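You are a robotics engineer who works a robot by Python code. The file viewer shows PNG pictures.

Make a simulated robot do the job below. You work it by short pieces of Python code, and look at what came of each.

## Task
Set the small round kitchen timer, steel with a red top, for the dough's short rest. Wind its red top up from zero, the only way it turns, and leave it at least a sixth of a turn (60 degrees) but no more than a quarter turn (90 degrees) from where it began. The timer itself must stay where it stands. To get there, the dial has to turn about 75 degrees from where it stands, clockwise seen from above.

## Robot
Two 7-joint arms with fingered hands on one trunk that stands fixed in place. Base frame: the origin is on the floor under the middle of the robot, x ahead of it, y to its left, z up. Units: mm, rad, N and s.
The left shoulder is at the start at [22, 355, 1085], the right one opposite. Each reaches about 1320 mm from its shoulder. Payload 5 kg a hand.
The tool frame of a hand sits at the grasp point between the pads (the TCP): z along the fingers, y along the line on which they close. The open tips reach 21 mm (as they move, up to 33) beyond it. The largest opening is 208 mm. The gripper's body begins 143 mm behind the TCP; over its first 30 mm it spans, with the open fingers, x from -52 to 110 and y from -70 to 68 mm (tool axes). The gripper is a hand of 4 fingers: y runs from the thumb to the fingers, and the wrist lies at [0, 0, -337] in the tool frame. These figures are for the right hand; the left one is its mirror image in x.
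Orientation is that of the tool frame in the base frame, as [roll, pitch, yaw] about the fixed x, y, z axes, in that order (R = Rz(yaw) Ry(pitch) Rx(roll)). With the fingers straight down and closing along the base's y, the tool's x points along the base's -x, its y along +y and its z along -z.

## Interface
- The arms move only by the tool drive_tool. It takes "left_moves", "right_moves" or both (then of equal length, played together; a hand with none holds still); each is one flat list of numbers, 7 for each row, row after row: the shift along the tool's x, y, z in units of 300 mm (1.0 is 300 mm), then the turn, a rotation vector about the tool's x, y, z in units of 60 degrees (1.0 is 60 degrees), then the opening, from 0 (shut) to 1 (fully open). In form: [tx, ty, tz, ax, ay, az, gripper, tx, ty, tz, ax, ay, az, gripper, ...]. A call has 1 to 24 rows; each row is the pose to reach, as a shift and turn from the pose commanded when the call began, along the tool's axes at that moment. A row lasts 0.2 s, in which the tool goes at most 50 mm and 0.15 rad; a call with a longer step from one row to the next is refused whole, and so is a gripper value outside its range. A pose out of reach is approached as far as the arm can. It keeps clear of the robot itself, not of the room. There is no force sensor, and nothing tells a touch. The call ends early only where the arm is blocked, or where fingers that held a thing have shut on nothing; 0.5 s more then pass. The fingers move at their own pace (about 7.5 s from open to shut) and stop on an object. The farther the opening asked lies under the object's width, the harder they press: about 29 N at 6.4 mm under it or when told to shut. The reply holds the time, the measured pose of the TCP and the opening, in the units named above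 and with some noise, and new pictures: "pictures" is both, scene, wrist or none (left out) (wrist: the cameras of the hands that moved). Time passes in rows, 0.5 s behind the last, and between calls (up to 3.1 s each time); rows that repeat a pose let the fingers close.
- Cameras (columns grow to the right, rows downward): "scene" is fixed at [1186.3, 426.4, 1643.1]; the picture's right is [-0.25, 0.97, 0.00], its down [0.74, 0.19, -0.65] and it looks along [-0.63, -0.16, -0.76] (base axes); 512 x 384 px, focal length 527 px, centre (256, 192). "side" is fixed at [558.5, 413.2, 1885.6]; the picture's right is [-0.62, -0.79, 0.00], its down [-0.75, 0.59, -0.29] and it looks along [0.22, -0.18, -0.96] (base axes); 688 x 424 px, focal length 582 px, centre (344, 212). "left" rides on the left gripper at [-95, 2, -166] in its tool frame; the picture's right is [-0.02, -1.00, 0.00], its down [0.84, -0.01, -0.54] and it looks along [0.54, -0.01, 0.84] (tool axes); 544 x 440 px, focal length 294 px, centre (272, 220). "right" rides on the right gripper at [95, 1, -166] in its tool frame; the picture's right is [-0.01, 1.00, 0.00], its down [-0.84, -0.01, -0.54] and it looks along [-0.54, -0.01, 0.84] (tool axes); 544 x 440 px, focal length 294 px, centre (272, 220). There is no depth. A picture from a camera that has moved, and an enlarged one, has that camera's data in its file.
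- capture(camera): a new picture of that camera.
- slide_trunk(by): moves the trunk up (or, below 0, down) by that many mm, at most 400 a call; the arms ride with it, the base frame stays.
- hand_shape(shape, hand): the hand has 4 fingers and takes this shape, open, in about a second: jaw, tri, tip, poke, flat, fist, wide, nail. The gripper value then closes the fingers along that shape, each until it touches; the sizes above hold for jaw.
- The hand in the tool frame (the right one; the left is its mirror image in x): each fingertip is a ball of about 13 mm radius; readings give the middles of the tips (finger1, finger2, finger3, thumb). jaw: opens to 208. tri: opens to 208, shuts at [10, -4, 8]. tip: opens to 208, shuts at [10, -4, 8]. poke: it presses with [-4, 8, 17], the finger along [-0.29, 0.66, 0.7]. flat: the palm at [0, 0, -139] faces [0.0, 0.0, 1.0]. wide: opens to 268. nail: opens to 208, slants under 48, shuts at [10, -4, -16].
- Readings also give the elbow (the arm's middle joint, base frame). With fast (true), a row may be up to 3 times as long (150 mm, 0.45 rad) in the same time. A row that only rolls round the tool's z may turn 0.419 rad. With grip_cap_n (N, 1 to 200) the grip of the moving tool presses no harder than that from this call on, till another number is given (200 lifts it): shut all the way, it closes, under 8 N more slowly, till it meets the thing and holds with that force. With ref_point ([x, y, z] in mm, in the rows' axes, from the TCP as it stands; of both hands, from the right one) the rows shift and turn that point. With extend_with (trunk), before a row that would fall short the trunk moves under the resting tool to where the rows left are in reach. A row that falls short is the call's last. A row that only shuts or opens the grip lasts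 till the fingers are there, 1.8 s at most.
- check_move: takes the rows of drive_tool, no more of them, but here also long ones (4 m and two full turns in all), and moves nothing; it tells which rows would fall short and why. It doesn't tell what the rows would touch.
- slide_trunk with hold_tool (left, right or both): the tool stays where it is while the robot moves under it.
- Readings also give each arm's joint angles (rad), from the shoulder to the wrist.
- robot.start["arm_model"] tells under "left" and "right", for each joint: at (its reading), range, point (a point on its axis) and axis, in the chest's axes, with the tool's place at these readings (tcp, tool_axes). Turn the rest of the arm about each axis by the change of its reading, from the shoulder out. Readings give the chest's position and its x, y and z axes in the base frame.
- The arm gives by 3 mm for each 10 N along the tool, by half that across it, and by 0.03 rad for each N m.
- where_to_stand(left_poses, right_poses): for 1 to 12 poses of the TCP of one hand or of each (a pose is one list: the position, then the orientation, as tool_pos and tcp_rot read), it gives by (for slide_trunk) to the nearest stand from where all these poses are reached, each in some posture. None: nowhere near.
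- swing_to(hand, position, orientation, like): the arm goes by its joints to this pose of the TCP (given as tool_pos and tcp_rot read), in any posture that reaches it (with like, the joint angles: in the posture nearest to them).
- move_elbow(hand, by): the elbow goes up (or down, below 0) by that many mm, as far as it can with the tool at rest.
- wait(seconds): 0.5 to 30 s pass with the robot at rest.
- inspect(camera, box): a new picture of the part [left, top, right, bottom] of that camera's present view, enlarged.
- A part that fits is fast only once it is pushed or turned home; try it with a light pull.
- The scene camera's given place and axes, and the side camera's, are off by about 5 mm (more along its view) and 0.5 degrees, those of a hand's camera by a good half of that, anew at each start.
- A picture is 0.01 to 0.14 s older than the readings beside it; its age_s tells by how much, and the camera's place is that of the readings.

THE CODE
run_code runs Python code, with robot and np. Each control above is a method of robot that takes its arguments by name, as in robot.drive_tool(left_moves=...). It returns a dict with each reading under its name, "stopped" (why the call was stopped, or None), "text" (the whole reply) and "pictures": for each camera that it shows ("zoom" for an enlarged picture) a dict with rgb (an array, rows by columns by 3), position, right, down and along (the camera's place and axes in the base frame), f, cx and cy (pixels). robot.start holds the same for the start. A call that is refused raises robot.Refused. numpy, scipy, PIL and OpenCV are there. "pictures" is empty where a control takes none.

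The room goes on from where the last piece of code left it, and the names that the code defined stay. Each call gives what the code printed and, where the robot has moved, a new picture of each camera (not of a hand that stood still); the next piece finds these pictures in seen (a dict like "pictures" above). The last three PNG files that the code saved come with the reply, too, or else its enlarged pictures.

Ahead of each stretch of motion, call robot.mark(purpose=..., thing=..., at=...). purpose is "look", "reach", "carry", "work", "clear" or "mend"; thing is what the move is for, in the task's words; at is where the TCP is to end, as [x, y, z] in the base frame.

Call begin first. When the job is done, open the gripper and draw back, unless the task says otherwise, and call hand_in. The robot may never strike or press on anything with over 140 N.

Request:
begin()

```text
The code runs in /workdir/runs/start0.
clock: 0.0
left_tool_pos: [405.2, 539.7, 1138.2]
left_tcp_rot: [-3.141, -0.001, -2.672]
left_width: 207.7
left_shape: jaw
left_fingertips: [[-28.4, 117.4, 7.8], [28.7, 117.1, 8.1], [28.3, -117.1, 8.4], [-29.2, -117.1, 7.6]]
left_joint angles: [0.19, 2.171, 0.337, 2.039, -0.794, 1.71, -0.525]
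left_elbow: [2.8, 769.5, 1383.5]
right_tool_pos: [674.4, -0.2, 1075.3]
right_tcp_rot: [3.141, 0.0, -2.671]
right_width: 207.6
right_shape: jaw
right_fingertips: [[28.7, 116.2, 8.5], [-28.5, 116.1, 8.5], [-28.4, -116.1, 8.8], [29.6, -117.1, 7.6]]
right_joint angles: [1.848, 0.162, -1.274, 1.351, -1.37, 1.951, 2.367]
right_elbow: [515.1, -401.6, 1231.3]
trunk travel left (down, up): [-463.0, 158.0]
chest position: [2.1, 0.8, 1085.5]
chest axes: [[1.0, 0.0, -0.0097], [0.0, 1.0, 0.0], [0.0097, 0.0, 1.0]]
at 0 s; pictures: scene, right, left, side
```

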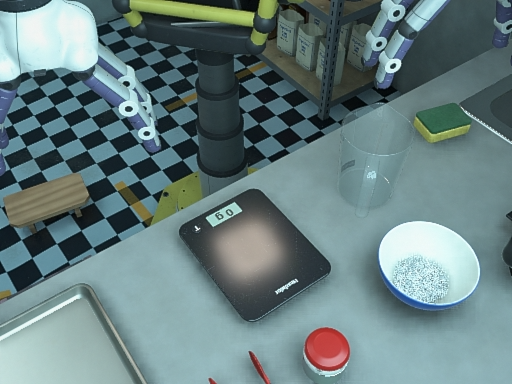

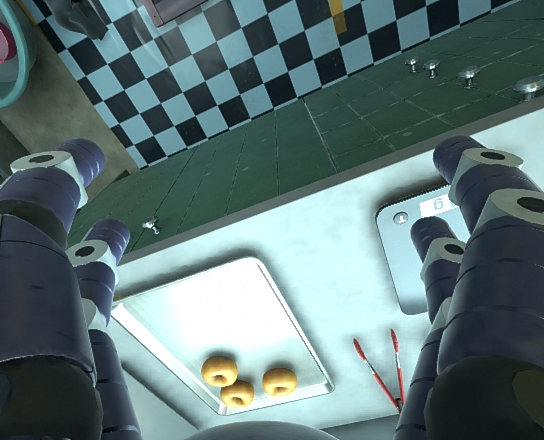

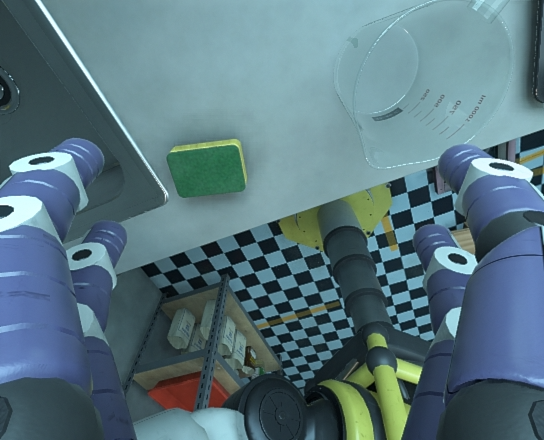

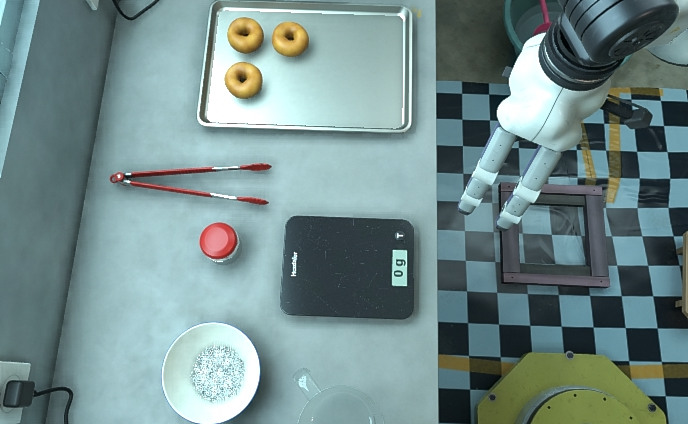

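```python
from PIL import Image
import json
S=robot.start
print({k:v for k,v in S.items() if k not in ('pictures','text')})
for k,p in S['pictures'].items():
    print(k,{a:b for a,b in p.items() if a!='rgb'})
z1=robot.inspect(camera='scene',box=[287,314,367,384])
z2=robot.inspect(camera='side',box=[180,205,260,280])
for z in (z1,z2):
    p=z['pictures']['zoom']; print({a:b for a,b in p.items() if a!='rgb'},p['rgb'].shape)
```

```text
{'stopped': None, 'clock': 0.0, 'left_tool_pos': [405.2, 539.7, 1138.2], 'left_tcp_rot': [-3.141, -0.001, -2.672], 'left_width': 207.7, 'left_shape': 'jaw', 'left_fingertips': [[-28.4, 117.4, 7.8], [28.7, 117.1, 8.1], [28.3, -117.1, 8.4], [-29.2, -117.1, 7.6]], 'left_joint angles': [0.19, 2.171, 0.337, 2.039, -0.794, 1.71, -0.525], 'left_elbow': [2.8, 769.5, 1383.5], 'right_tool_pos': [674.4, -0.2, 1075.3], 'right_tcp_rot': [3.141, 0.0, -2.671], 'right_width': 207.6, 'right_shape': 'jaw', 'right_fingertips': [[28.7, 116.2, 8.5], [-28.5, 116.1, 8.5], [-28.4, -116.1, 8.8], [29.6, -117.1, 7.6]], 'right_joint angles': [1.848, 0.162, -1.274, 1.351, -1.37, 1.951, 2.367], 'right_elbow': [515.1, -401.6, 1231.3], 'trunk travel left (down, up)': [-463.0, 158.0], 'chest position': [2.1, 0.8, 1085.5], 'chest axes': [[1.0, 0.0, -0.0097], [0.0, 1.0, 0.0], [0.0097, 0.0, 1.0]], 'arm_model': {'left': {'at': [0.19007, 2.17154, 0.33702, 2.03872, -0.79447, 1.71095, -0.52517], 'range': [[-1.15192, 2.96706], [-0.40143, 2.56563], [-2.56563, 2.56563], [0.03491, 2.51327], [-2.86234, 2.86234], [-2.00713, 2.00713], [-3.00197, 3.00197]], 'point': [[20.0, 268.6, 0.0], [20.0, 355.3, 0.0], [3.7, 481.4, 84.9], [-1.8, 768.7, 299.5], [134.1, 711.8, 347.6], [399.4, 539.5, 394.9], [399.9, 539.5, 339.9]], 'axis': [[0.0, -1.0, 0.0], [0.982, 0.0, 0.1889], [0.1068, -0.8249, -0.5551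], [0.4718, 0.5335, -0.702], [-0.8293, 0.5389, -0.1478], [0.5442, 0.8389, 0.0053], [-0.0097, 0.0, 1.0]], 'slides': [False, False, False, False, False, False, False], 'tcp': [402.7, 539.4, 57.7], 'tool_axes': [[-0.8915, -0.453, -0.0086], [-0.453, 0.8915, -0.0044], [0.0097, 0.0, -1.0]]}, 'right': {'at': [1.84883, 0.16284, -1.27496, 1.35054, -1.37026, 1.95128, 2.36702], 'range': [[-1.15192, 2.96706], [-0.40143, 2.56563], [-2.56563, 2.56563], [0.03491, 2.51327], [-2.86234, 2.86234], [-2.00713, 2.00713], [-3.00197, 3.00197]], 'point': [[20.0, -268.6, 0.0], [20.0, -355.3, 0.0], [165.1, -380.1, 41.4], [506.2, -402.8, 150.0], [581.4, -283.1, 213.6], [669.2, 0.2, 333.3], [669.8, 0.3, 278.3]], 'axis': [[0.0, -1.0, 0.0], [0.2744, 0.0, -0.9616], [0.9489, -0.1621, 0.2708], [-0.308, -0.2877, 0.9068], [0.2747, 0.8857, 0.3743], [-0.954, 0.2997, -0.0091], [0.0097, 0.0003, -1.0]], 'slides': [False, False, False, False, False, False, False], 'tcp': [672.5, 0.4, -3.8], 'tool_axes': [[-0.8915, -0.453, -0.0088], [-0.453, 0.8915, -0.0041], [0.0097, 0.0003, -1.0]]}}}
scene {'position': array([1186.3,  426.4, 1643.1]), 'right': array([-0.2499,  0.9683,  0.    ]), 'down': array([ 0.7355,  0.1898, -0.6503]), 'along': array([-0.6297, -0.1625, -0.7596]), 'f': 527.2, 'cx': 256.0, 'cy': 192.0, 'age_s': 0.045}
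right {'position': array([ 590.8,  -40.5, 1240.5]), 'right': array([-0.4408,  0.8976,  0.0015]), 'down': array([0.7565, 0.3705, 0.5388]), 'along': array([ 0.4832,  0.2387, -0.8424]), 'f': 294.5, 'cx': 272.0, 'cy': 220.0, 'age_s': 0.041}
left {'position': array([ 487.4,  583. , 1306.2]), 'right': array([ 0.4676, -0.8839,  0.0012]), 'down': array([-0.7453, -0.3936,  0.5382]), 'along': array([-0.4753, -0.2526, -0.8427]), 'f': 294.5, 'cx': 272.0, 'cy': 220.0, 'age_s': 0.04}
side {'position': array([ 558.5,  413.2, 1885.6]), 'right': array([-0.6173, -0.7867,  0.    ]), 'down': array([-0.754 ,  0.5916, -0.2855]), 'along': array([ 0.2246, -0.1762, -0.9584]), 'f': 582.5, 'cx': 344.0, 'cy': 212.0, 'age_s': 0.052}
{'position': array([1186.3,  426.4, 1643.1]), 'right': array([-0.2499,  0.9683,  0.    ]), 'down': array([ 0.7355,  0.1898, -0.6503]), 'along': array([-0.6297, -0.1625, -0.7596]), 'f': 2892.0, 'cx': -133.5, 'cy': -669.3, 'age_s': 0.045} (384, 512, 3)
{'position': array([ 558.5,  413.2, 1885.6]), 'right': array([-0.6173, -0.7867,  0.    ]), 'down': array([-0.754 ,  0.5916, -0.2855]), 'along': array([ 0.2246, -0.1762, -0.9584]), 'f': 3292.9, 'cx': 1045.0, 'cy': 39.6, 'age_s': 0.052} (424, 688, 3)
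at 0 s; pictures: 002_zoom.png, 003_zoom.png
```

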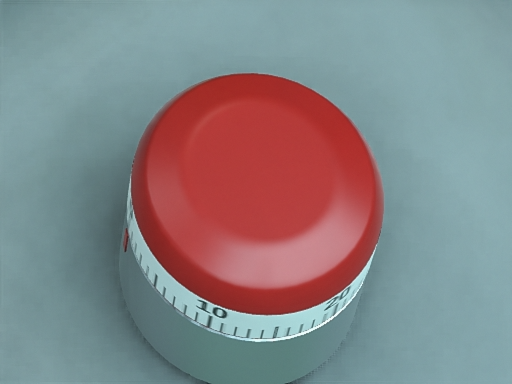

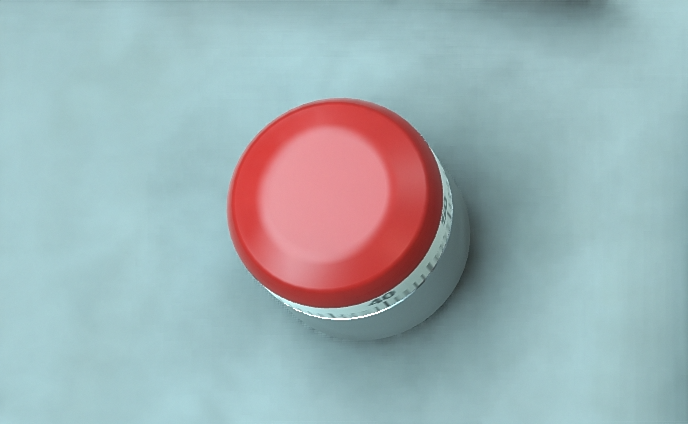

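```python
def ray(p,u,v):
    d=np.array(p['along'])+np.array(p['right'])*(u-p['cx'])/p['f']+np.array(p['down'])*(v-p['cy'])/p['f']
    return np.array(p['position'],float),d/np.linalg.norm(d)
def tri(*rs):
    A=np.zeros((3,3));b=np.zeros(3)
    for o,d in rs:
        M=np.eye(3)-np.outer(d,d);A+=M;b+=M@o
    x=np.linalg.solve(A,b)
    return x,[float(np.linalg.norm(np.cross(x-o,d))) for o,d in rs]
def proj(p,X):
    X=np.asarray(X,float)-p['position']
    z=X@p['along']
    return np.stack([p['cx']+p['f']*(X@p['right'])/z,p['cy']+p['f']*(X@p['down'])/z],-1)
def onz(p,u,v,z):
    o,d=ray(p,u,v);return o+d*(z-o[2])/d[2]
Z1=z1['pictures']['zoom'];Z2=z2['pictures']['zoom']
P0=S['pictures']
print('top',tri(ray(Z1,258,170),ray(Z2,324,194)))
# table features
print('tong tip',tri(ray(P0['scene'],251,352),ray(P0['side'],269,203),ray(P0['right'],392,328)))
print('scale btn',tri(ray(P0['scene'],197,229),ray(P0['side'],400,236),ray(P0['right'],401,218)))
print('tray corner',tri(ray(P0['scene'],88,285),ray(P0['side'],409,130),ray(P0['right'],257,257)))
for k in P0: Image.fromarray(P0[k]['rgb']).resize((P0[k]['rgb'].shape[1]*2,P0[k]['rgb'].shape[0]*2),Image.LANCZOS).save(f'start_{k}.png') if k in('scene','side') else None
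```

```text
top (array([865.30065024, 439.48921539, 966.65563842]), [3.7897826989584287, 3.7897826989583465])
tong tip (array([880.41904811, 333.01057255, 916.54123965]), [6.828940201650737, 5.323965461384806, 2.790550590998974])
scale btn (array([694.24243026, 192.56799212, 925.64246231]), [4.248318863145643, 5.297755205083862, 2.619626082739963])
tray corner (array([835.94825887,  56.60335389, 920.55052674]), [7.422827492741487, 8.369331394242765, 2.6606208521849815])
at 0 s; pictures: start_scene.png, start_side.png
```

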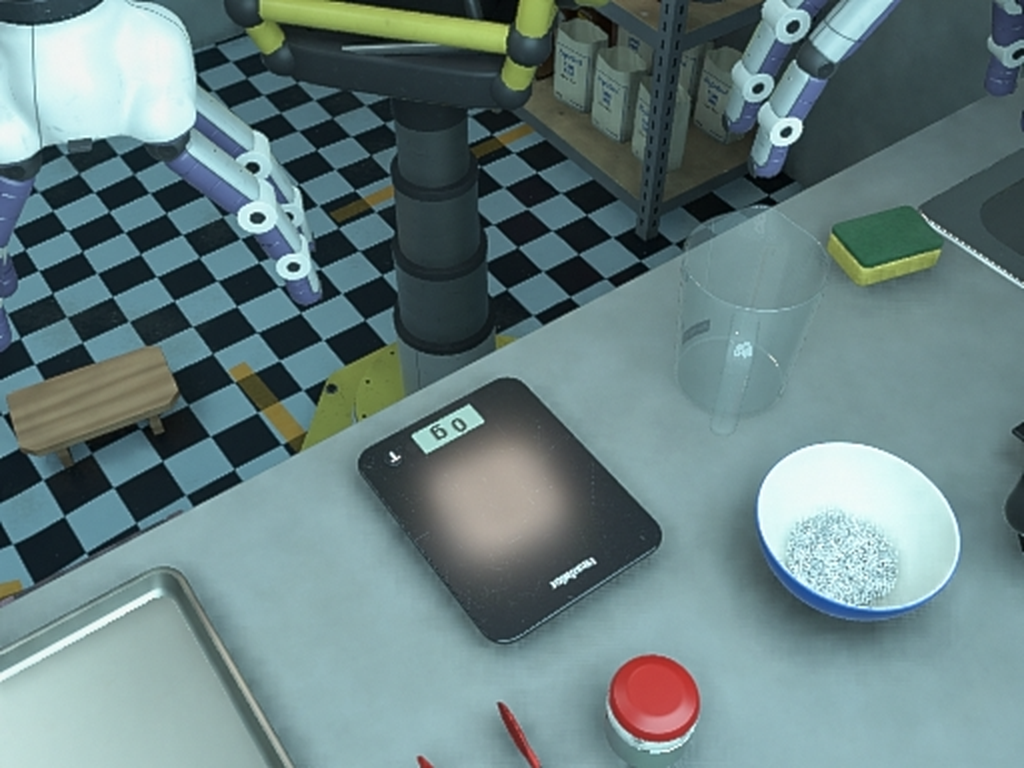

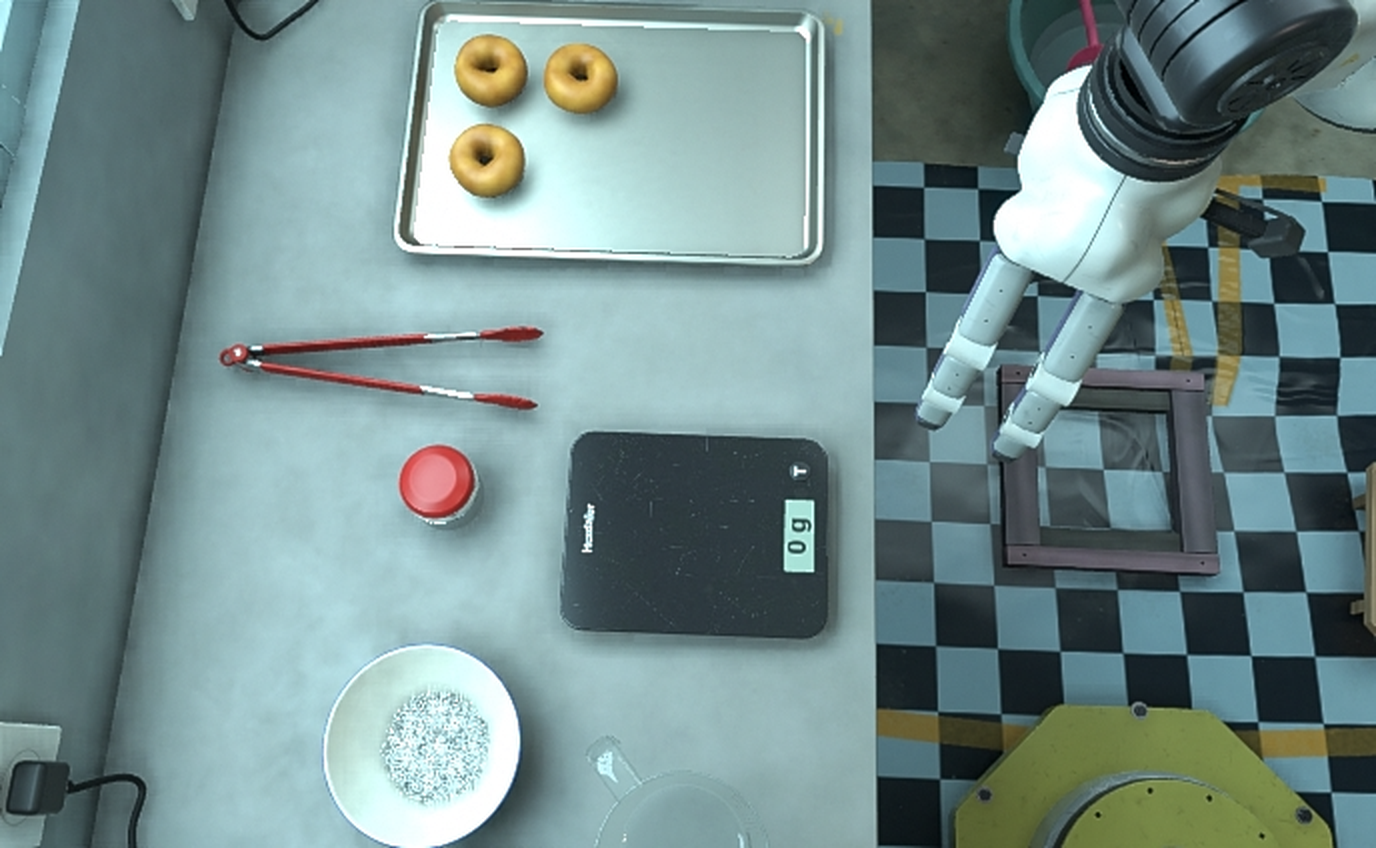

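```python
import cv2
for n,Z in (('a',Z1),('b',Z2)):
    im=Z['rgb']; 
    if n=='b': im=im[60:380,180:520]; s=3
    else: im=im[40:384,90:420]; s=3
    Image.fromarray(im).resize((im.shape[1]*s,im.shape[0]*s),Image.BICUBIC).save(f'big_{n}.png')
```

```text
at 0 s; pictures: big_a.png, big_b.png
```

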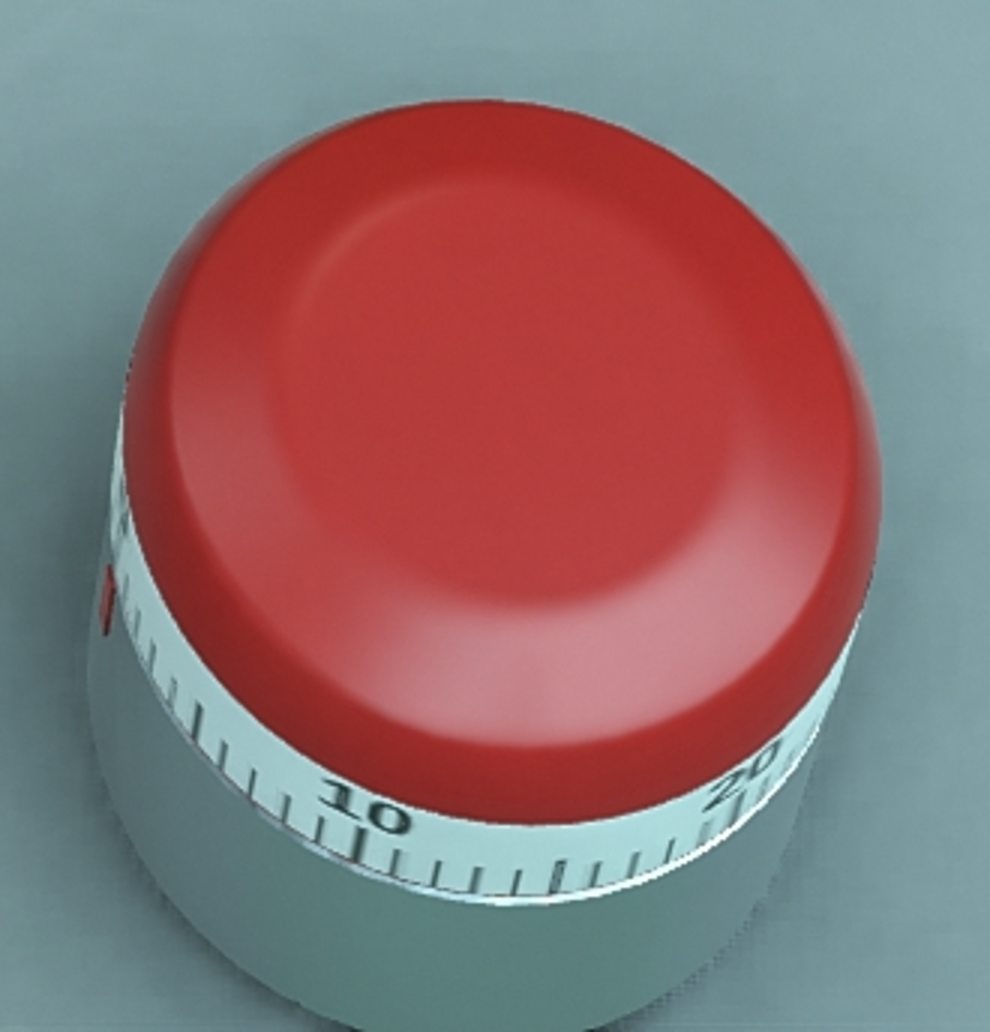

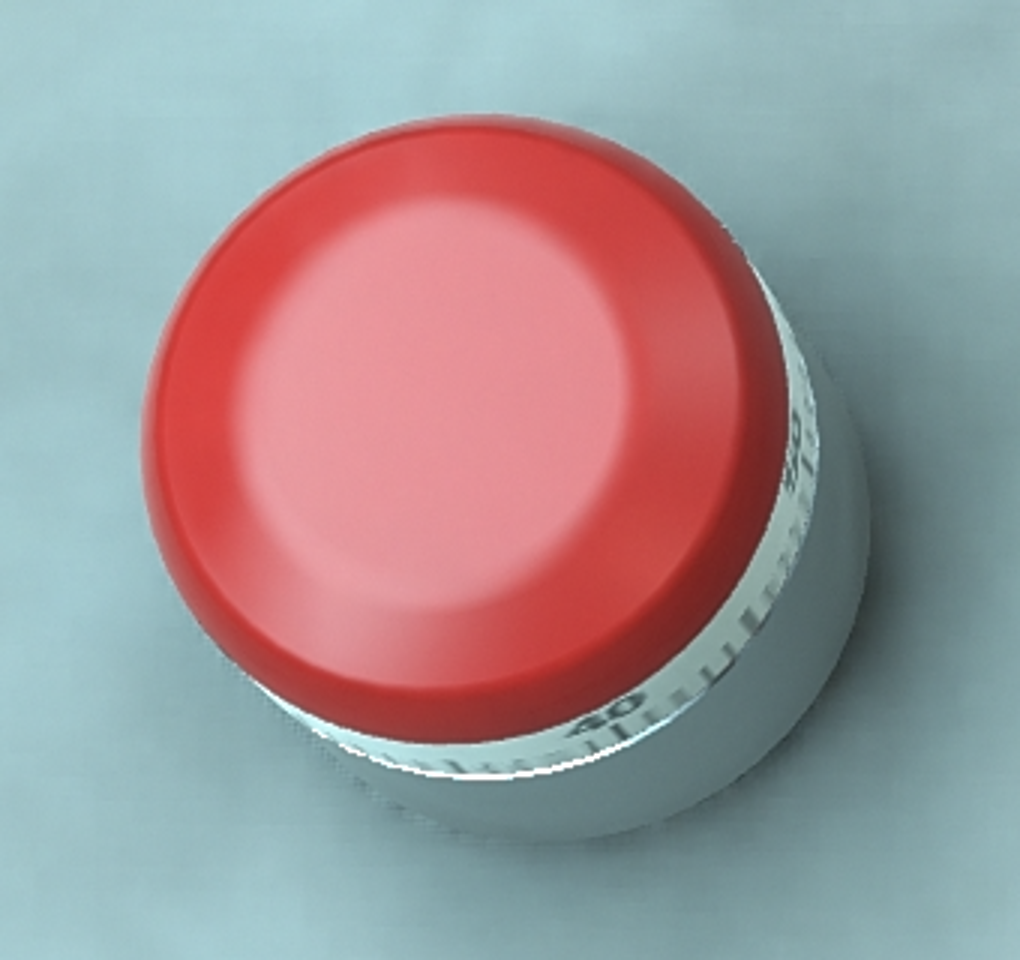

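```python
from scipy.optimize import least_squares
A=lambda pts:np.array([(90+u/3,40+v/3) for u,v in pts])
B=lambda pts:np.array([(180+u/3,60+v/3) for u,v in pts])
rings={
'flat':(A([(480,178),(350,222),(275,360),(320,510),(420,585),(550,606),(680,555),(742,420),(700,285),(600,205)]),B([(460,198),(330,240),(237,410),(290,555),(420,608),(570,540),(632,390),(580,250)])),
'shoulder':(A([(172,400),(215,570),(340,698),(530,747),(700,705),(820,580),(848,470)]),B([(742,390),(700,540),(590,645),(430,688),(280,648),(165,470),(200,290),(330,165),(480,128),(640,180)])),
'redlow':(A([(128,480),(170,615),(250,725),(370,797),(530,825),(700,786),(810,700),(868,590)]),B([(760,278),(789,420),(755,570),(660,680),(550,730),(430,744),(310,718)])),
'seam':(A([(118,610),(170,728),(250,810),(370,876),(520,903),(650,880),(760,812),(825,725)]),B([(818,440),(790,580),(720,678),(600,755),(480,778),(360,756)])),
'bottom':(A([(90,710),(130,845),(200,938),(300,1005),(660,1000),(740,925),(795,815)]),B([(870,520),(840,660),(770,755),(660,820),(560,838)]))}
th=np.linspace(0,2*np.pi,1441)
def ring(c,r,z): return np.stack([c[0]+r*np.cos(th),c[1]+r*np.sin(th),np.full_like(th,z)],-1)
def dist(p,c,r,z,pts):
    uv=proj(p,ring(c,r,z)); out=[]
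    cen=uv.mean(0)
    for q in pts:
        i=np.argmin(((uv[:-1]-q)**2).sum(1)); t=uv[i+1]-uv[i]; n=np.array([t[1],-t[0]]);n/=np.linalg.norm(n)
        out.append((q-uv[i])@n)
    return out
names=list(rings)
def res(x):
    o=[]
    for i,n in enumerate(names):
        r,z=x[3+2*i:5+2*i]
        o+=dist(Z1,(x[0],x[1]+x[2]),r,z,rings[n][0])+dist(Z2,(x[0],x[1]-x[2]),r,z,rings[n][1])
    return o
f=least_squares(res,[865,439,0,19,967,28,963,31,952,31,942,31,910],diff_step=None,x_scale=1.0)
print(f.x[:3],{n:f.x[3+2*i:5+2*i].round(1) for i,n in enumerate(names)},np.std(f.fun))
fit0=f.x
def oncyl(p,u,v,c,r):
    o,d=ray(p,u,v); q=o[:2]-c; a=d[:2]@d[:2]; b=2*q@d[:2]; cc=q@q-r*r
    t=(-b-np.sqrt(max(0,b*b-4*a*cc)))/2/a; X=o+t*d
    return np.degrees(np.arctan2(X[1]-c[1],X[0]-c[0])).round(1),X[2].round(1)
cA=np.array([f.x[0],f.x[1]+f.x[2]]);cB=np.array([f.x[0],f.x[1]-f.x[2]])
for n,q in (('ptr',(108,600)),('5',(197,722)),('10',(358,845)),('15',(559,877)),('20',(738,808))):
    print(n,oncyl(Z1,*A([q])[0],cA,f.x[7]))
print('40',oncyl(Z2,*B([(617,735)])[0],cB,f.x[7]))
for n,q in dict(bowlrim_near=(211,322),bowl_r=(260,372),bowl_l=(162,372)).items(): print(n,onz(P0['side'],*q,975))
for n,q in dict(scale1=(285,216),scale2=(281,315),scale3=(414,220),scale4=(413,319),tong1=(269,203),tong2=(271,167),tongh=(112,179),tongm=(200,193),edge1=(437,10),edge2=(438,420),wall1=(115,20),wall2=(48,420)).items(): print(n,onz(P0['side'],*q,912))
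print('bowl',tri(ray(P0['scene'],429,263),ray(P0['side'],211,372)))
print('cup rim',tri(ray(P0['scene'],377,130),ray(P0['left'],432,84)))
print('cup bottom',tri(ray(P0['scene'],365,188),ray(P0['left'],378,70)))
```

```text
[865.3667807  439.45643965   4.58590152] {'flat': array([ 19.2, 966.8]), 'shoulder': array([ 27.9, 961.4]), 'redlow': array([ 31.5, 953.9]), 'seam': array([ 31.8, 939.2]), 'bottom': array([ 31.5, 906.7])} 1.4485906590828868
ptr (np.float64(-69.0), np.float64(933.8))
5 (np.float64(-39.6), np.float64(944.1))
10 (np.float64(-9.7), np.float64(943.8))
15 (np.float64(20.6), np.float64(943.6))
20 (np.float64(51.1), np.float64(942.9))
40 (np.float64(168.7), np.float64(943.2))
bowlrim_near [759.23711742 516.77348625 975.        ]
bowl_r [652.04461414 500.80349298 975.        ]
bowl_l [743.25629336 617.04556011 975.        ]
scale1 [844.33403429 319.47083306 912.        ]
scale2 [711.01144067 426.22232008 912.        ]
scale3 [700.20427793 147.5079309  912.        ]
scale4 [570.99671855 258.4045835  912.        ]
tong1 [880.72094679 327.42345347 912.        ]
tong2 [933.04237353 284.98130664 912.        ]
tongh [1088.763885    520.26404315  912.        ]
tongm [970.67427196 412.15726628 912.        ]
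edge1 [ 997.51454655 -161.12786469  912.        ]
edge2 [426.04621968 328.8155641  912.        ]
wall1 [1364.83601042  343.44723739  912.        ]
wall2 [805.5338263 812.442488  912.       ]
bowl (array([699.02520047, 565.07901398, 968.86530861]), [5.1171785514377754, 5.1171785514377675])
cup rim (array([ 516.58480034,  457.11820038, 1053.07322889]), [1.9481157714470212, 1.94811577144705])
cup bottom (array([515.03909961, 456.79462348, 909.28955371]), [5.506837931289362, 5.5068379312893985])
at 0 s; pictures: none, as the robot has not moved
```

```python
from scipy.spatial.transform import Rotation as Rot
def Rof(rpy): return Rot.from_euler('xyz',rpy).as_matrix()
def Rdown(yaw_deg): return Rof([np.pi,0,np.radians(yaw_deg)])
cmd_p=np.array(S['left_tool_pos'],float); cmd_R=Rof(S['left_tcp_rot'])
def rows_of(poses,p0=None,R0=None):
    p0=cmd_p if p0 is None else p0; R0=cmd_R if R0 is None else R0
    out=[]
    for p,R,g in poses:
        out+=list(R0.T@(np.array(p)-p0)/300)+list(Rot.from_matrix(R0.T@R).as_rotvec()/np.radians(60))+[g]
    return [float(v) for v in out]
yaw0=np.degrees(S['left_tcp_rot'][2]); yawg=-195.0
hover=np.array([865.3,439.5,1040.0])
N=22
def approach():
    c=[cmd_p,cmd_p+(hover-cmd_p)*np.array([.5,.5,0]),np.array([hover[0],hover[1],1138.]),hover]
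    ps=[]
    for i in range(1,N+1):
        t=i/N; s=t*t*(3-2*t)
        p=(1-s)**3*c[0]+3*(1-s)**2*s*c[1]+3*(1-s)*s*s*c[2]+s**3*c[3]
        ps.append((p,Rdown(yaw0+(yawg-yaw0)*s),1+(90/208-1)*t))
    return ps
ap=approach()
print(np.array([a[0] for a in ap]).round(0))
print(max(np.linalg.norm(ap[i+1][0]-ap[i][0]) for i in range(N-1)))
g=np.array([865.3,439.5,965])
test=ap[1::2]+[(g,Rdown(yawg),.3)]+[(g,Rdown(yawg-a),.3) for a in (25,50,75,85,95)]
r=robot.check_move(left_moves=rows_of(test)); print(r['text'])
```

```text
[[ 409.  539. 1138.]
 [ 421.  536. 1138.]
 [ 440.  532. 1138.]
 [ 465.  527. 1138.]
 [ 495.  520. 1138.]
 [ 530.  513. 1138.]
 [ 567.  504. 1137.]
 [ 606.  496. 1135.]
 [ 646.  487. 1133.]
 [ 685.  479. 1130.]
 [ 722.  471. 1126.]
 [ 755.  464. 1120.]
 [ 784.  457. 1113.]
 [ 809.  452. 1105.]
 [ 829.  447. 1095.]
 [ 844.  444. 1084.]
 [ 854.  442. 1074.]
 [ 860.  441. 1063.]
 [ 864.  440. 1054.]
 [ 865.  440. 1047.]
 [ 865.  440. 1042.]
 [ 865.  440. 1040.]]
40.62217896088115
left hand would fall short: row 9, 10 (row 9: joint 1, 2 at its end (1 is at the shoulder); short by 10.0 mm and 0.017 rad; another posture of the arm reaches the last pose; with extend_with the robot looks for a place from which the rows are in reach)
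left fingertips at the last pose, as now bent (base frame): [[966.0, 372.0, 958.0], [986.0, 427.0, 958.0], [766.0, 507.0, 958.0], [746.0, 452.0, 958.0]]
at 0 s; pictures: scene, side
```

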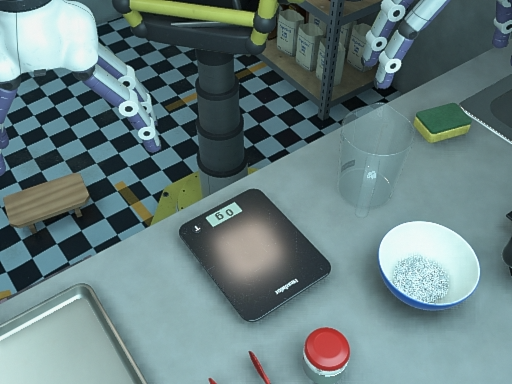

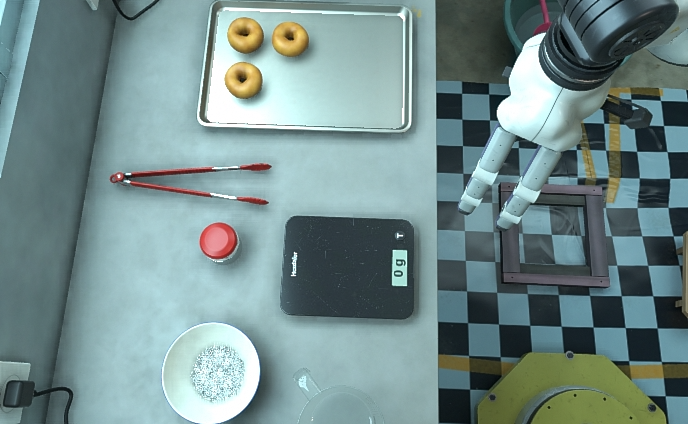

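```python
M=S['arm_model']['left']
Cp=np.array(S['chest position']);Cax=np.array(S['chest axes']).T
def fk(q,M=M,Cp=Cp):
    R=np.eye(3);t=np.zeros(3);pts=[]
    for i in range(7):
        p=np.array(M['point'][i]);a=np.array(M['axis'][i]);a=a/np.linalg.norm(a)
        pts.append(Cp+Cax@(R@p+t))
        Ri=Rot.from_rotvec(a*(q[i]-M['at'][i])).as_matrix()
        t=R@(p-Ri@p)+t;R=R@Ri
    return Cp+Cax@(R@np.array(M['tcp'])+t),Cax@R@np.array(M['tool_axes']).T,np.array(pts)
q0=np.array(S['left_joint angles']);print(fk(q0))
rg=np.array(M['range'])
def ik(p,R,qs,w=1e-3,Cp=Cp):
    def e(q):
        P,RR,_=fk(q,Cp=Cp);return np.r_[(P-p)/100,Rot.from_matrix(R.T@RR).as_rotvec()*3,w*(q-qs)]
    f=least_squares(e,np.clip(qs,rg[:,0]+1e-3,rg[:,1]-1e-3),bounds=(rg[:,0],rg[:,1]))
    return f.x,np.linalg.norm(f.fun[:6])
q=q0
for p,R,_ in test:
    q,e=ik(p,R,q,w=.02);print(p.round(0),q.round(2),round(e,4),fk(q)[2][3].round(0))
print()
rng=np.random.default_rng(0)
for k in range(25):
    q,e=ik(hover,Rdown(yawg),rng.uniform(rg[:,0],rg[:,1]))
    if e<.01: print(q.round(2),fk(q)[2][3].round(0))
```

```text
(array([ 405.4813128 ,  539.84224794, 1139.07292338]), array([[-8.91664497e-01, -4.52883008e-01,  3.07544173e-04],
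       [-4.52840259e-01,  8.91580149e-01, -1.31076958e-03],
       [ 3.66919146e-04, -1.31382575e-03, -1.00009318e+00]]), array([[  22.1       ,  269.4       , 1085.306     ],
       [  22.1       ,  356.1       , 1085.306     ],
       [   6.64169597,  482.24666491, 1170.29818705],
       [   3.26651078,  769.66137874, 1384.79858376],
       [ 139.62797162,  712.74156252, 1431.57113687],
       [ 405.34846673,  540.38423924, 1476.30448772],
       [ 405.33188156,  540.31215902, 1421.29967725]]))
[ 421.  536. 1138.] [ 0.14  2.19  0.36  2.02 -0.8   1.69 -0.55] 0.0 [  16.  763. 1394.]
[ 465.  527. 1138.] [ 0.02  2.24  0.41  1.94 -0.8   1.64 -0.62] 0.0 [  51.  745. 1415.]
[ 530.  513. 1138.] [-0.13  2.32  0.47  1.83 -0.79  1.6  -0.73] 0.0 [ 106.  717. 1437.]
[ 606.  496. 1135.] [-0.3   2.41  0.54  1.67 -0.78  1.56 -0.86] 0.0001 [ 173.  681. 1449.]
[ 685.  479. 1130.] [-0.46  2.51  0.6   1.48 -0.77  1.56 -1.01] 0.0001 [ 242.  642. 1447.]
[ 755.  464. 1120.] [-0.63  2.57  0.71  1.29 -0.81  1.59 -1.14] 0.0001 [ 309.  613. 1421.]
[ 809.  452. 1105.] [-0.85  2.57  0.98  1.12 -0.99  1.7  -1.2 ] 0.0003 [ 371.  608. 1361.]
[ 844.  444. 1084.] [-1.06  2.57  1.33  1.02 -1.24  1.82 -1.26] 0.0011 [ 419.  603. 1292.]
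[ 860.  441. 1063.] [-1.15  2.57  1.47  1.   -1.34  1.85 -1.33] 0.0349 [ 434.  603. 1260.]
[ 865.  440. 1047.] [-1.15  2.57  1.43  1.01 -1.32  1.81 -1.37] 0.034 [ 435.  603. 1258.]
[ 865.  440. 1040.] [-1.15  2.57  1.41  1.01 -1.31  1.8  -1.39] 0.0248 [ 435.  603. 1258.]
[865. 440. 965.] [-1.15  2.54  1.26  1.1  -1.24  1.66 -1.37] 0.0 [ 431.  615. 1250.]
[865. 440. 965.] [-1.15  2.54  1.26  1.1  -1.24  1.66 -1.81] 0.0001 [ 431.  615. 1250.]
[865. 440. 965.] [-1.15  2.54  1.26  1.1  -1.24  1.66 -2.25] 0.0001 [ 431.  615. 1250.]
[865. 440. 965.] [-1.15  2.54  1.26  1.1  -1.24  1.66 -2.68] 0.0001 [ 431.  615. 1250.]
[865. 440. 965.] [-1.15  2.54  1.25  1.1  -1.24  1.66 -2.86] 0.0 [ 431.  615. 1250.]
[865. 440. 965.] [-1.15  2.53  1.26  1.13 -1.25  1.65 -3.  ] 0.0579 [ 428.  620. 1249.]

[ 2.31  0.38 -2.57  1.   -0.66  1.49 -1.6 ] [ 401.  525. 1384.]
[ 2.27 -0.23  2.42  1.   -2.47 -1.5   0.88] [ 428.  263. 1382.]
[ 1.94 -0.38  1.62  1.   -1.8  -1.82  0.67] [ 479.  199. 1253.]
[ 1.77  0.55 -1.25  1.   -1.66  2.01 -1.38] [ 464.  593. 1181.]
[ 2.17  0.51 -2.15  1.   -1.01  1.64 -1.47] [ 417.  576. 1324.]
[ 1.75 -0.36  1.21  1.    1.66  2.01 -2.48] [ 502.  210. 1181.]
[ 1.96  0.57 -1.66  1.   -1.36  1.84 -1.39] [ 441.  600. 1247.]
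[ 2.    0.57 -1.75  1.   -1.3   1.8  -1.4 ] [ 436.  598. 1261.]
[ 2.06  0.55 -1.88  1.    1.94 -1.75  1.72] [ 429.  593. 1282.]
[ 1.92  0.57 -1.59  1.   -1.42  1.87 -1.39] [ 445.  600. 1235.]
[ 2.31 -0.17  2.57  1.    0.53  1.46 -2.2 ] [ 419.  288. 1400.]
at 0 s; pictures: none, as the robot has not moved
```

```python
from scipy.optimize import minimize
def margin(p,R,dz=0,qs=np.array([-1.0,2.5,1.1,1.1,-1.1,1.6,-1.4])):
    C=Cp+[0,0,dz]
    def eq(x):
        P,RR,_=fk(x[:7],Cp=C);return np.r_[(P-p)/100,Rot.from_matrix(R.T@RR).as_rotvec()*3]
    f=minimize(lambda x:-x[7],np.r_[qs,0],constraints=[dict(type='eq',fun=eq),dict(type='ineq',fun=lambda x:np.r_[x[:7]-rg[:,0]-x[7],rg[:,1]-x[:7]-x[7]])],method='SLSQP')
    return f.x.round(3)
for z in (1060,1040,1020,1000,965,930,890,850,810):
    print(z,margin(np.array([865.3,439.5,z]),Rdown(yawg)))
for tilt in (5,10,15,20):
    for z in (1100,1040):
        print('tilt',tilt,z,margin(np.array([865.3,439.5,z]),Rot.from_euler('y',-tilt,degrees=True).as_matrix()@Rdown(yawg)))
print(robot.where_to_stand(left_poses=[[865.3,439.5,1040,np.pi,0,np.radians(165)],[865.3,439.5,965,np.pi,0,np.radians(165)],[865.3,439.5,965,np.pi,0,np.radians(90)]])['text'])
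```

```text
1060 [-1.174  2.588  1.498  0.964 -1.372  1.865 -1.404 -0.022]
1040 [-1.16   2.574  1.425  0.998 -1.324  1.813 -1.396 -0.009]
1020 [-1.150e+00  2.563e+00  1.361e+00  1.029e+00 -1.286e+00  1.764e+00
 -1.390e+00  2.000e-03]
1000 [-1.141  2.555  1.303  1.057 -1.255  1.717 -1.386  0.01 ]
965 [-1.132  2.546  1.214  1.1   -1.211  1.639 -1.38   0.02 ]
930 [-1.128  2.542  1.136  1.135 -1.176  1.565 -1.377  0.024]
890 [-1.129  2.543  1.056  1.167 -1.143  1.484 -1.376  0.023]
850 [-1.136  2.549  0.983  1.19  -1.115  1.406 -1.377  0.016]
810 [-1.147  2.561  0.915  1.206 -1.088  1.33  -1.381  0.005]
tilt 5 1100 [-1.142  2.555  1.544  1.028 -1.411  1.847 -1.372  0.01 ]
tilt 5 1040 [-1.102  2.516  1.345  1.128 -1.299  1.696 -1.347  0.05 ]
tilt 10 1100 [-1.081  2.495  1.45   1.155 -1.374  1.727 -1.324  0.071]
tilt 10 1040 [-1.05   2.464  1.284  1.246 -1.302  1.588 -1.299  0.102]
tilt 15 1100 [-1.028  2.442  1.379  1.271 -1.369  1.617 -1.277  0.124]
tilt 15 1040 [-1.003  2.417  1.232  1.355 -1.325  1.485 -1.25   0.149]
tilt 20 1100 [-0.98   2.394  1.319  1.378 -1.387  1.514 -1.229  0.172]
tilt 20 1040 [-0.96   2.373  1.186  1.456 -1.364  1.389 -1.198  0.192]
by: 100.0
at 0 s; pictures: scene, side
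```

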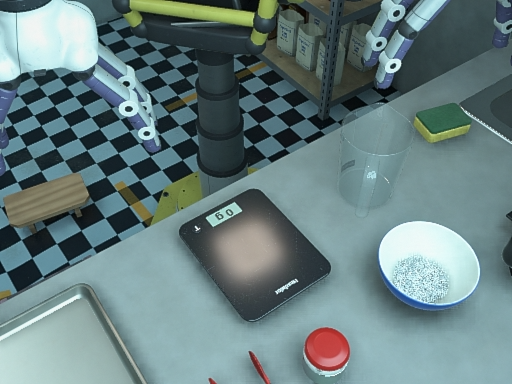

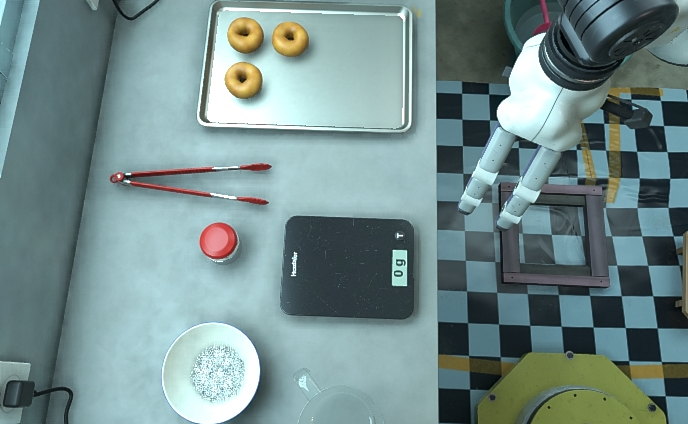

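```python
hover=np.array([857.,441.5,1018.0]); yawg=-192.0
N=23
def approach():
    d=hover-cmd_p
    c=[cmd_p,cmd_p+d*np.array([.50,.50,-.05]),cmd_p+d*np.array([.78,.78,.15]),hover]
    ps=[]
    for i in range(1,N+1):
        t=i/N; s=t*t*(3-2*t)
        p=(1-s)**3*c[0]+3*(1-s)**2*s*c[1]+3*(1-s)*s*s*c[2]+s**3*c[3]
        ps.append((p,Rdown(yaw0+(yawg-yaw0)*s),1+(88/208-1)*t))
    return ps
ap=approach()
for a in ap: print(a[0].round(0),margin(a[0],a[1])[-1])
print(max(np.linalg.norm(ap[i+1][0]-ap[i][0]) for i in range(N-1)))
print(robot.check_move(left_moves=rows_of(ap))['text'])
test=ap[::2]+[(g,Rdown(yawg),.3)]+[(g,Rdown(yawg-a),.3) for a in (25,50,75,85)]
print(robot.check_move(left_moves=rows_of(test))['text'])
print('cup handle',tri(ray(P0['scene'],371,173),ray(P0['side'],302,374)))
```

```text
[ 409.  539. 1138.] 0.341
[ 420.  537. 1139.] 0.343
[ 436.  533. 1139.] 0.344
[ 458.  528. 1139.] 0.344
[ 483.  523. 1139.] 0.341
[ 511.  517. 1138.] 0.336
[ 541.  510. 1137.] 0.327
[ 573.  503. 1135.] 0.315
[ 604.  497. 1132.] 0.3
[ 634.  490. 1128.] 0.282
[ 664.  483. 1122.] 0.261
[ 692.  477. 1115.] 0.239
[ 719.  471. 1107.] 0.216
[ 744.  466. 1097.] 0.192
[ 766.  461. 1086.] 0.163
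[ 786.  457. 1075.] 0.133
[ 804.  453. 1063.] 0.105
[ 820.  450. 1052.] 0.081
[ 833.  447. 1041.] 0.061
[ 843.  445. 1032.] 0.044
[ 851.  443. 1024.] 0.032
[ 855.  442. 1020.] 0.024
[ 857.  442. 1018.] 0.021
32.108771327687144
every row is in reach
left fingertips at the last pose, as now bent (base frame): [[910.0, 550.0, 1011.0], [853.0, 562.0, 1011.0], [805.0, 333.0, 1011.0], [862.0, 321.0, 1011.0]]
every row is in reach
left fingertips at the last pose, as now bent (base frame): [[979.0, 397.0, 958.0], [986.0, 454.0, 958.0], [753.0, 483.0, 958.0], [746.0, 425.0, 958.0]]
cup handle (array([ 606.83786725,  455.17106661, 1042.72825598]), [5.374717930805471, 5.374717930805386])
at 0 s; pictures: scene, side
```

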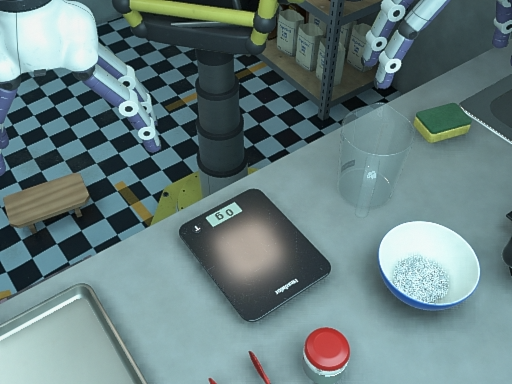

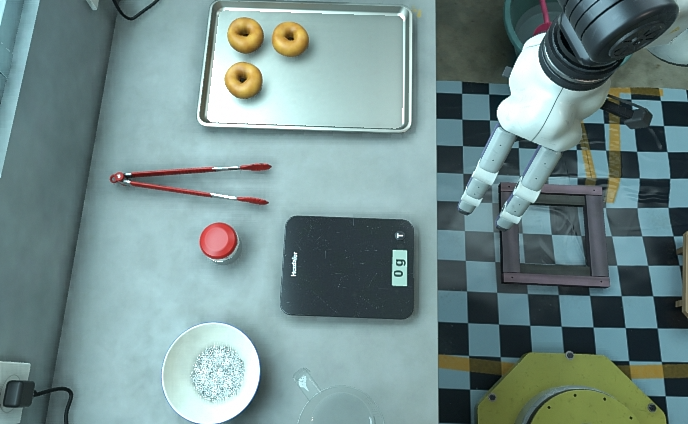

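```python
def go(poses,**kw):
    global cmd_p,cmd_R
    r=robot.drive_tool(left_moves=rows_of(poses),**kw)
    cmd_p=np.array(poses[-1][0],float);cmd_R=poses[-1][1]
    print('stopped',r['stopped']);print('\n'.join(l for l in r['text'].split('\n') if not l.startswith('right')))
    return r
robot.mark(purpose='reach',thing="the kitchen timer's red top",at=[865,440,965])
r1=go(ap)
```

```text
stopped None
clock: 5.1
left_tool_pos: [856.2, 439.9, 1021.5]
left_tcp_rot: [3.141, -0.001, 2.937]
left_width: 88.4
left_shape: jaw
left_fingertips: [[-29.5, 57.6, 7.8], [29.1, 57.3, 7.4], [28.8, -56.9, 7.9], [-29.2, -57.0, 7.6]]
left_joint angles: [-1.073, 2.56, 1.215, 1.066, -1.185, 1.702, -1.339]
left_elbow: [421.8, 605.3, 1278.8]
left joints allow a turn about the tool's z of: [1.571, -4.363]
trunk travel left (down, up): [-463.0, 158.0]
chest position: [2.6, 0.7, 1085.1]
chest axes: [[0.9999, 0.0001, -0.01], [-0.0001, 1.0, 0.0], [0.01, 0.0, 0.9999]]
at 5 s; pictures: scene, left, side
```

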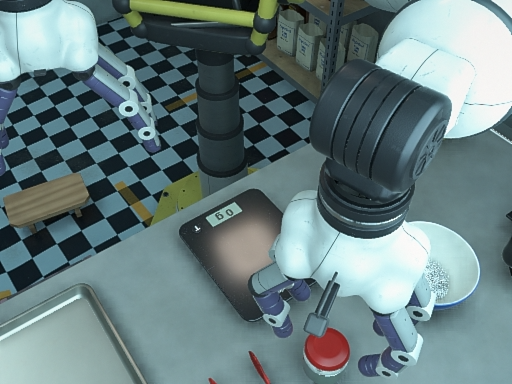

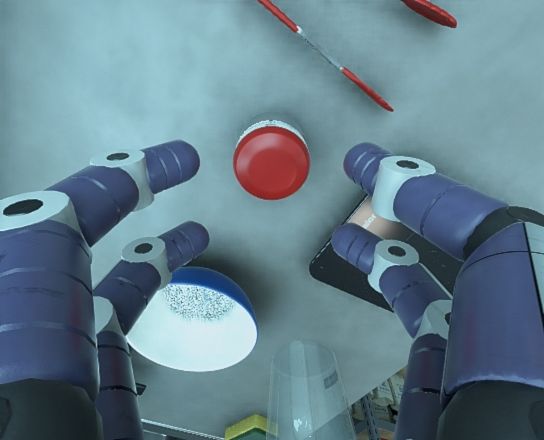

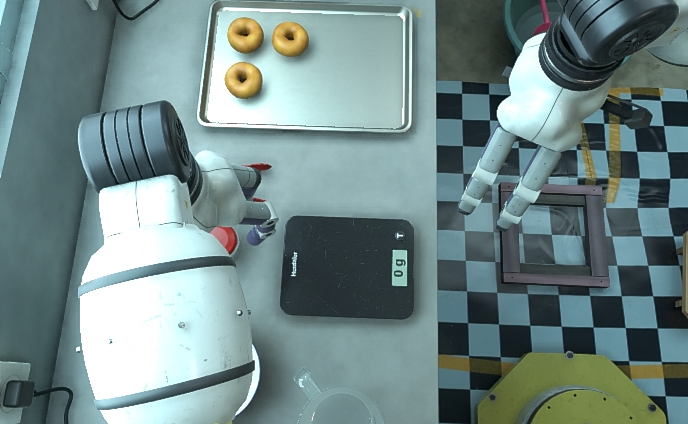

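```python
L1=seen['left']; 
z3=robot.inspect(camera='left',box=[216,113,328,205]);Z3=z3['pictures']['zoom']
print({a:b for a,b in Z3.items() if a!='rgb'},Z3['rgb'].shape); print(z3['text'])
z4=robot.inspect(camera='scene',box=[250,264,430,384]);Z4=z4['pictures']['zoom']
z5=robot.inspect(camera='left',box=[130,100,410,290]);Z5=z5['pictures']['zoom']
def save(Z,n,s=2): Image.fromarray(Z['rgb']).resize((Z['rgb'].shape[1]*s,Z['rgb'].shape[0]*s),Image.BICUBIC).save(n)
save(Z3,'z3.png');save(Z4,'z4.png');save(Z5,'z5.png')
```

```text
{'position': array([ 949.4,  420.4, 1185.9]), 'right': array([-0.1898, -0.9819, -0.0032]), 'down': array([-0.8272,  0.1582,  0.5392]), 'along': array([-0.5288,  0.105 , -0.8422]), 'f': 1408.6, 'cx': 272.0, 'cy': 511.7, 'age_s': 0.034} (440, 544, 3)
4.78 times; it has an f, cx and cy of its own
at 5 s; pictures: z3.png, z4.png, z5.png
```

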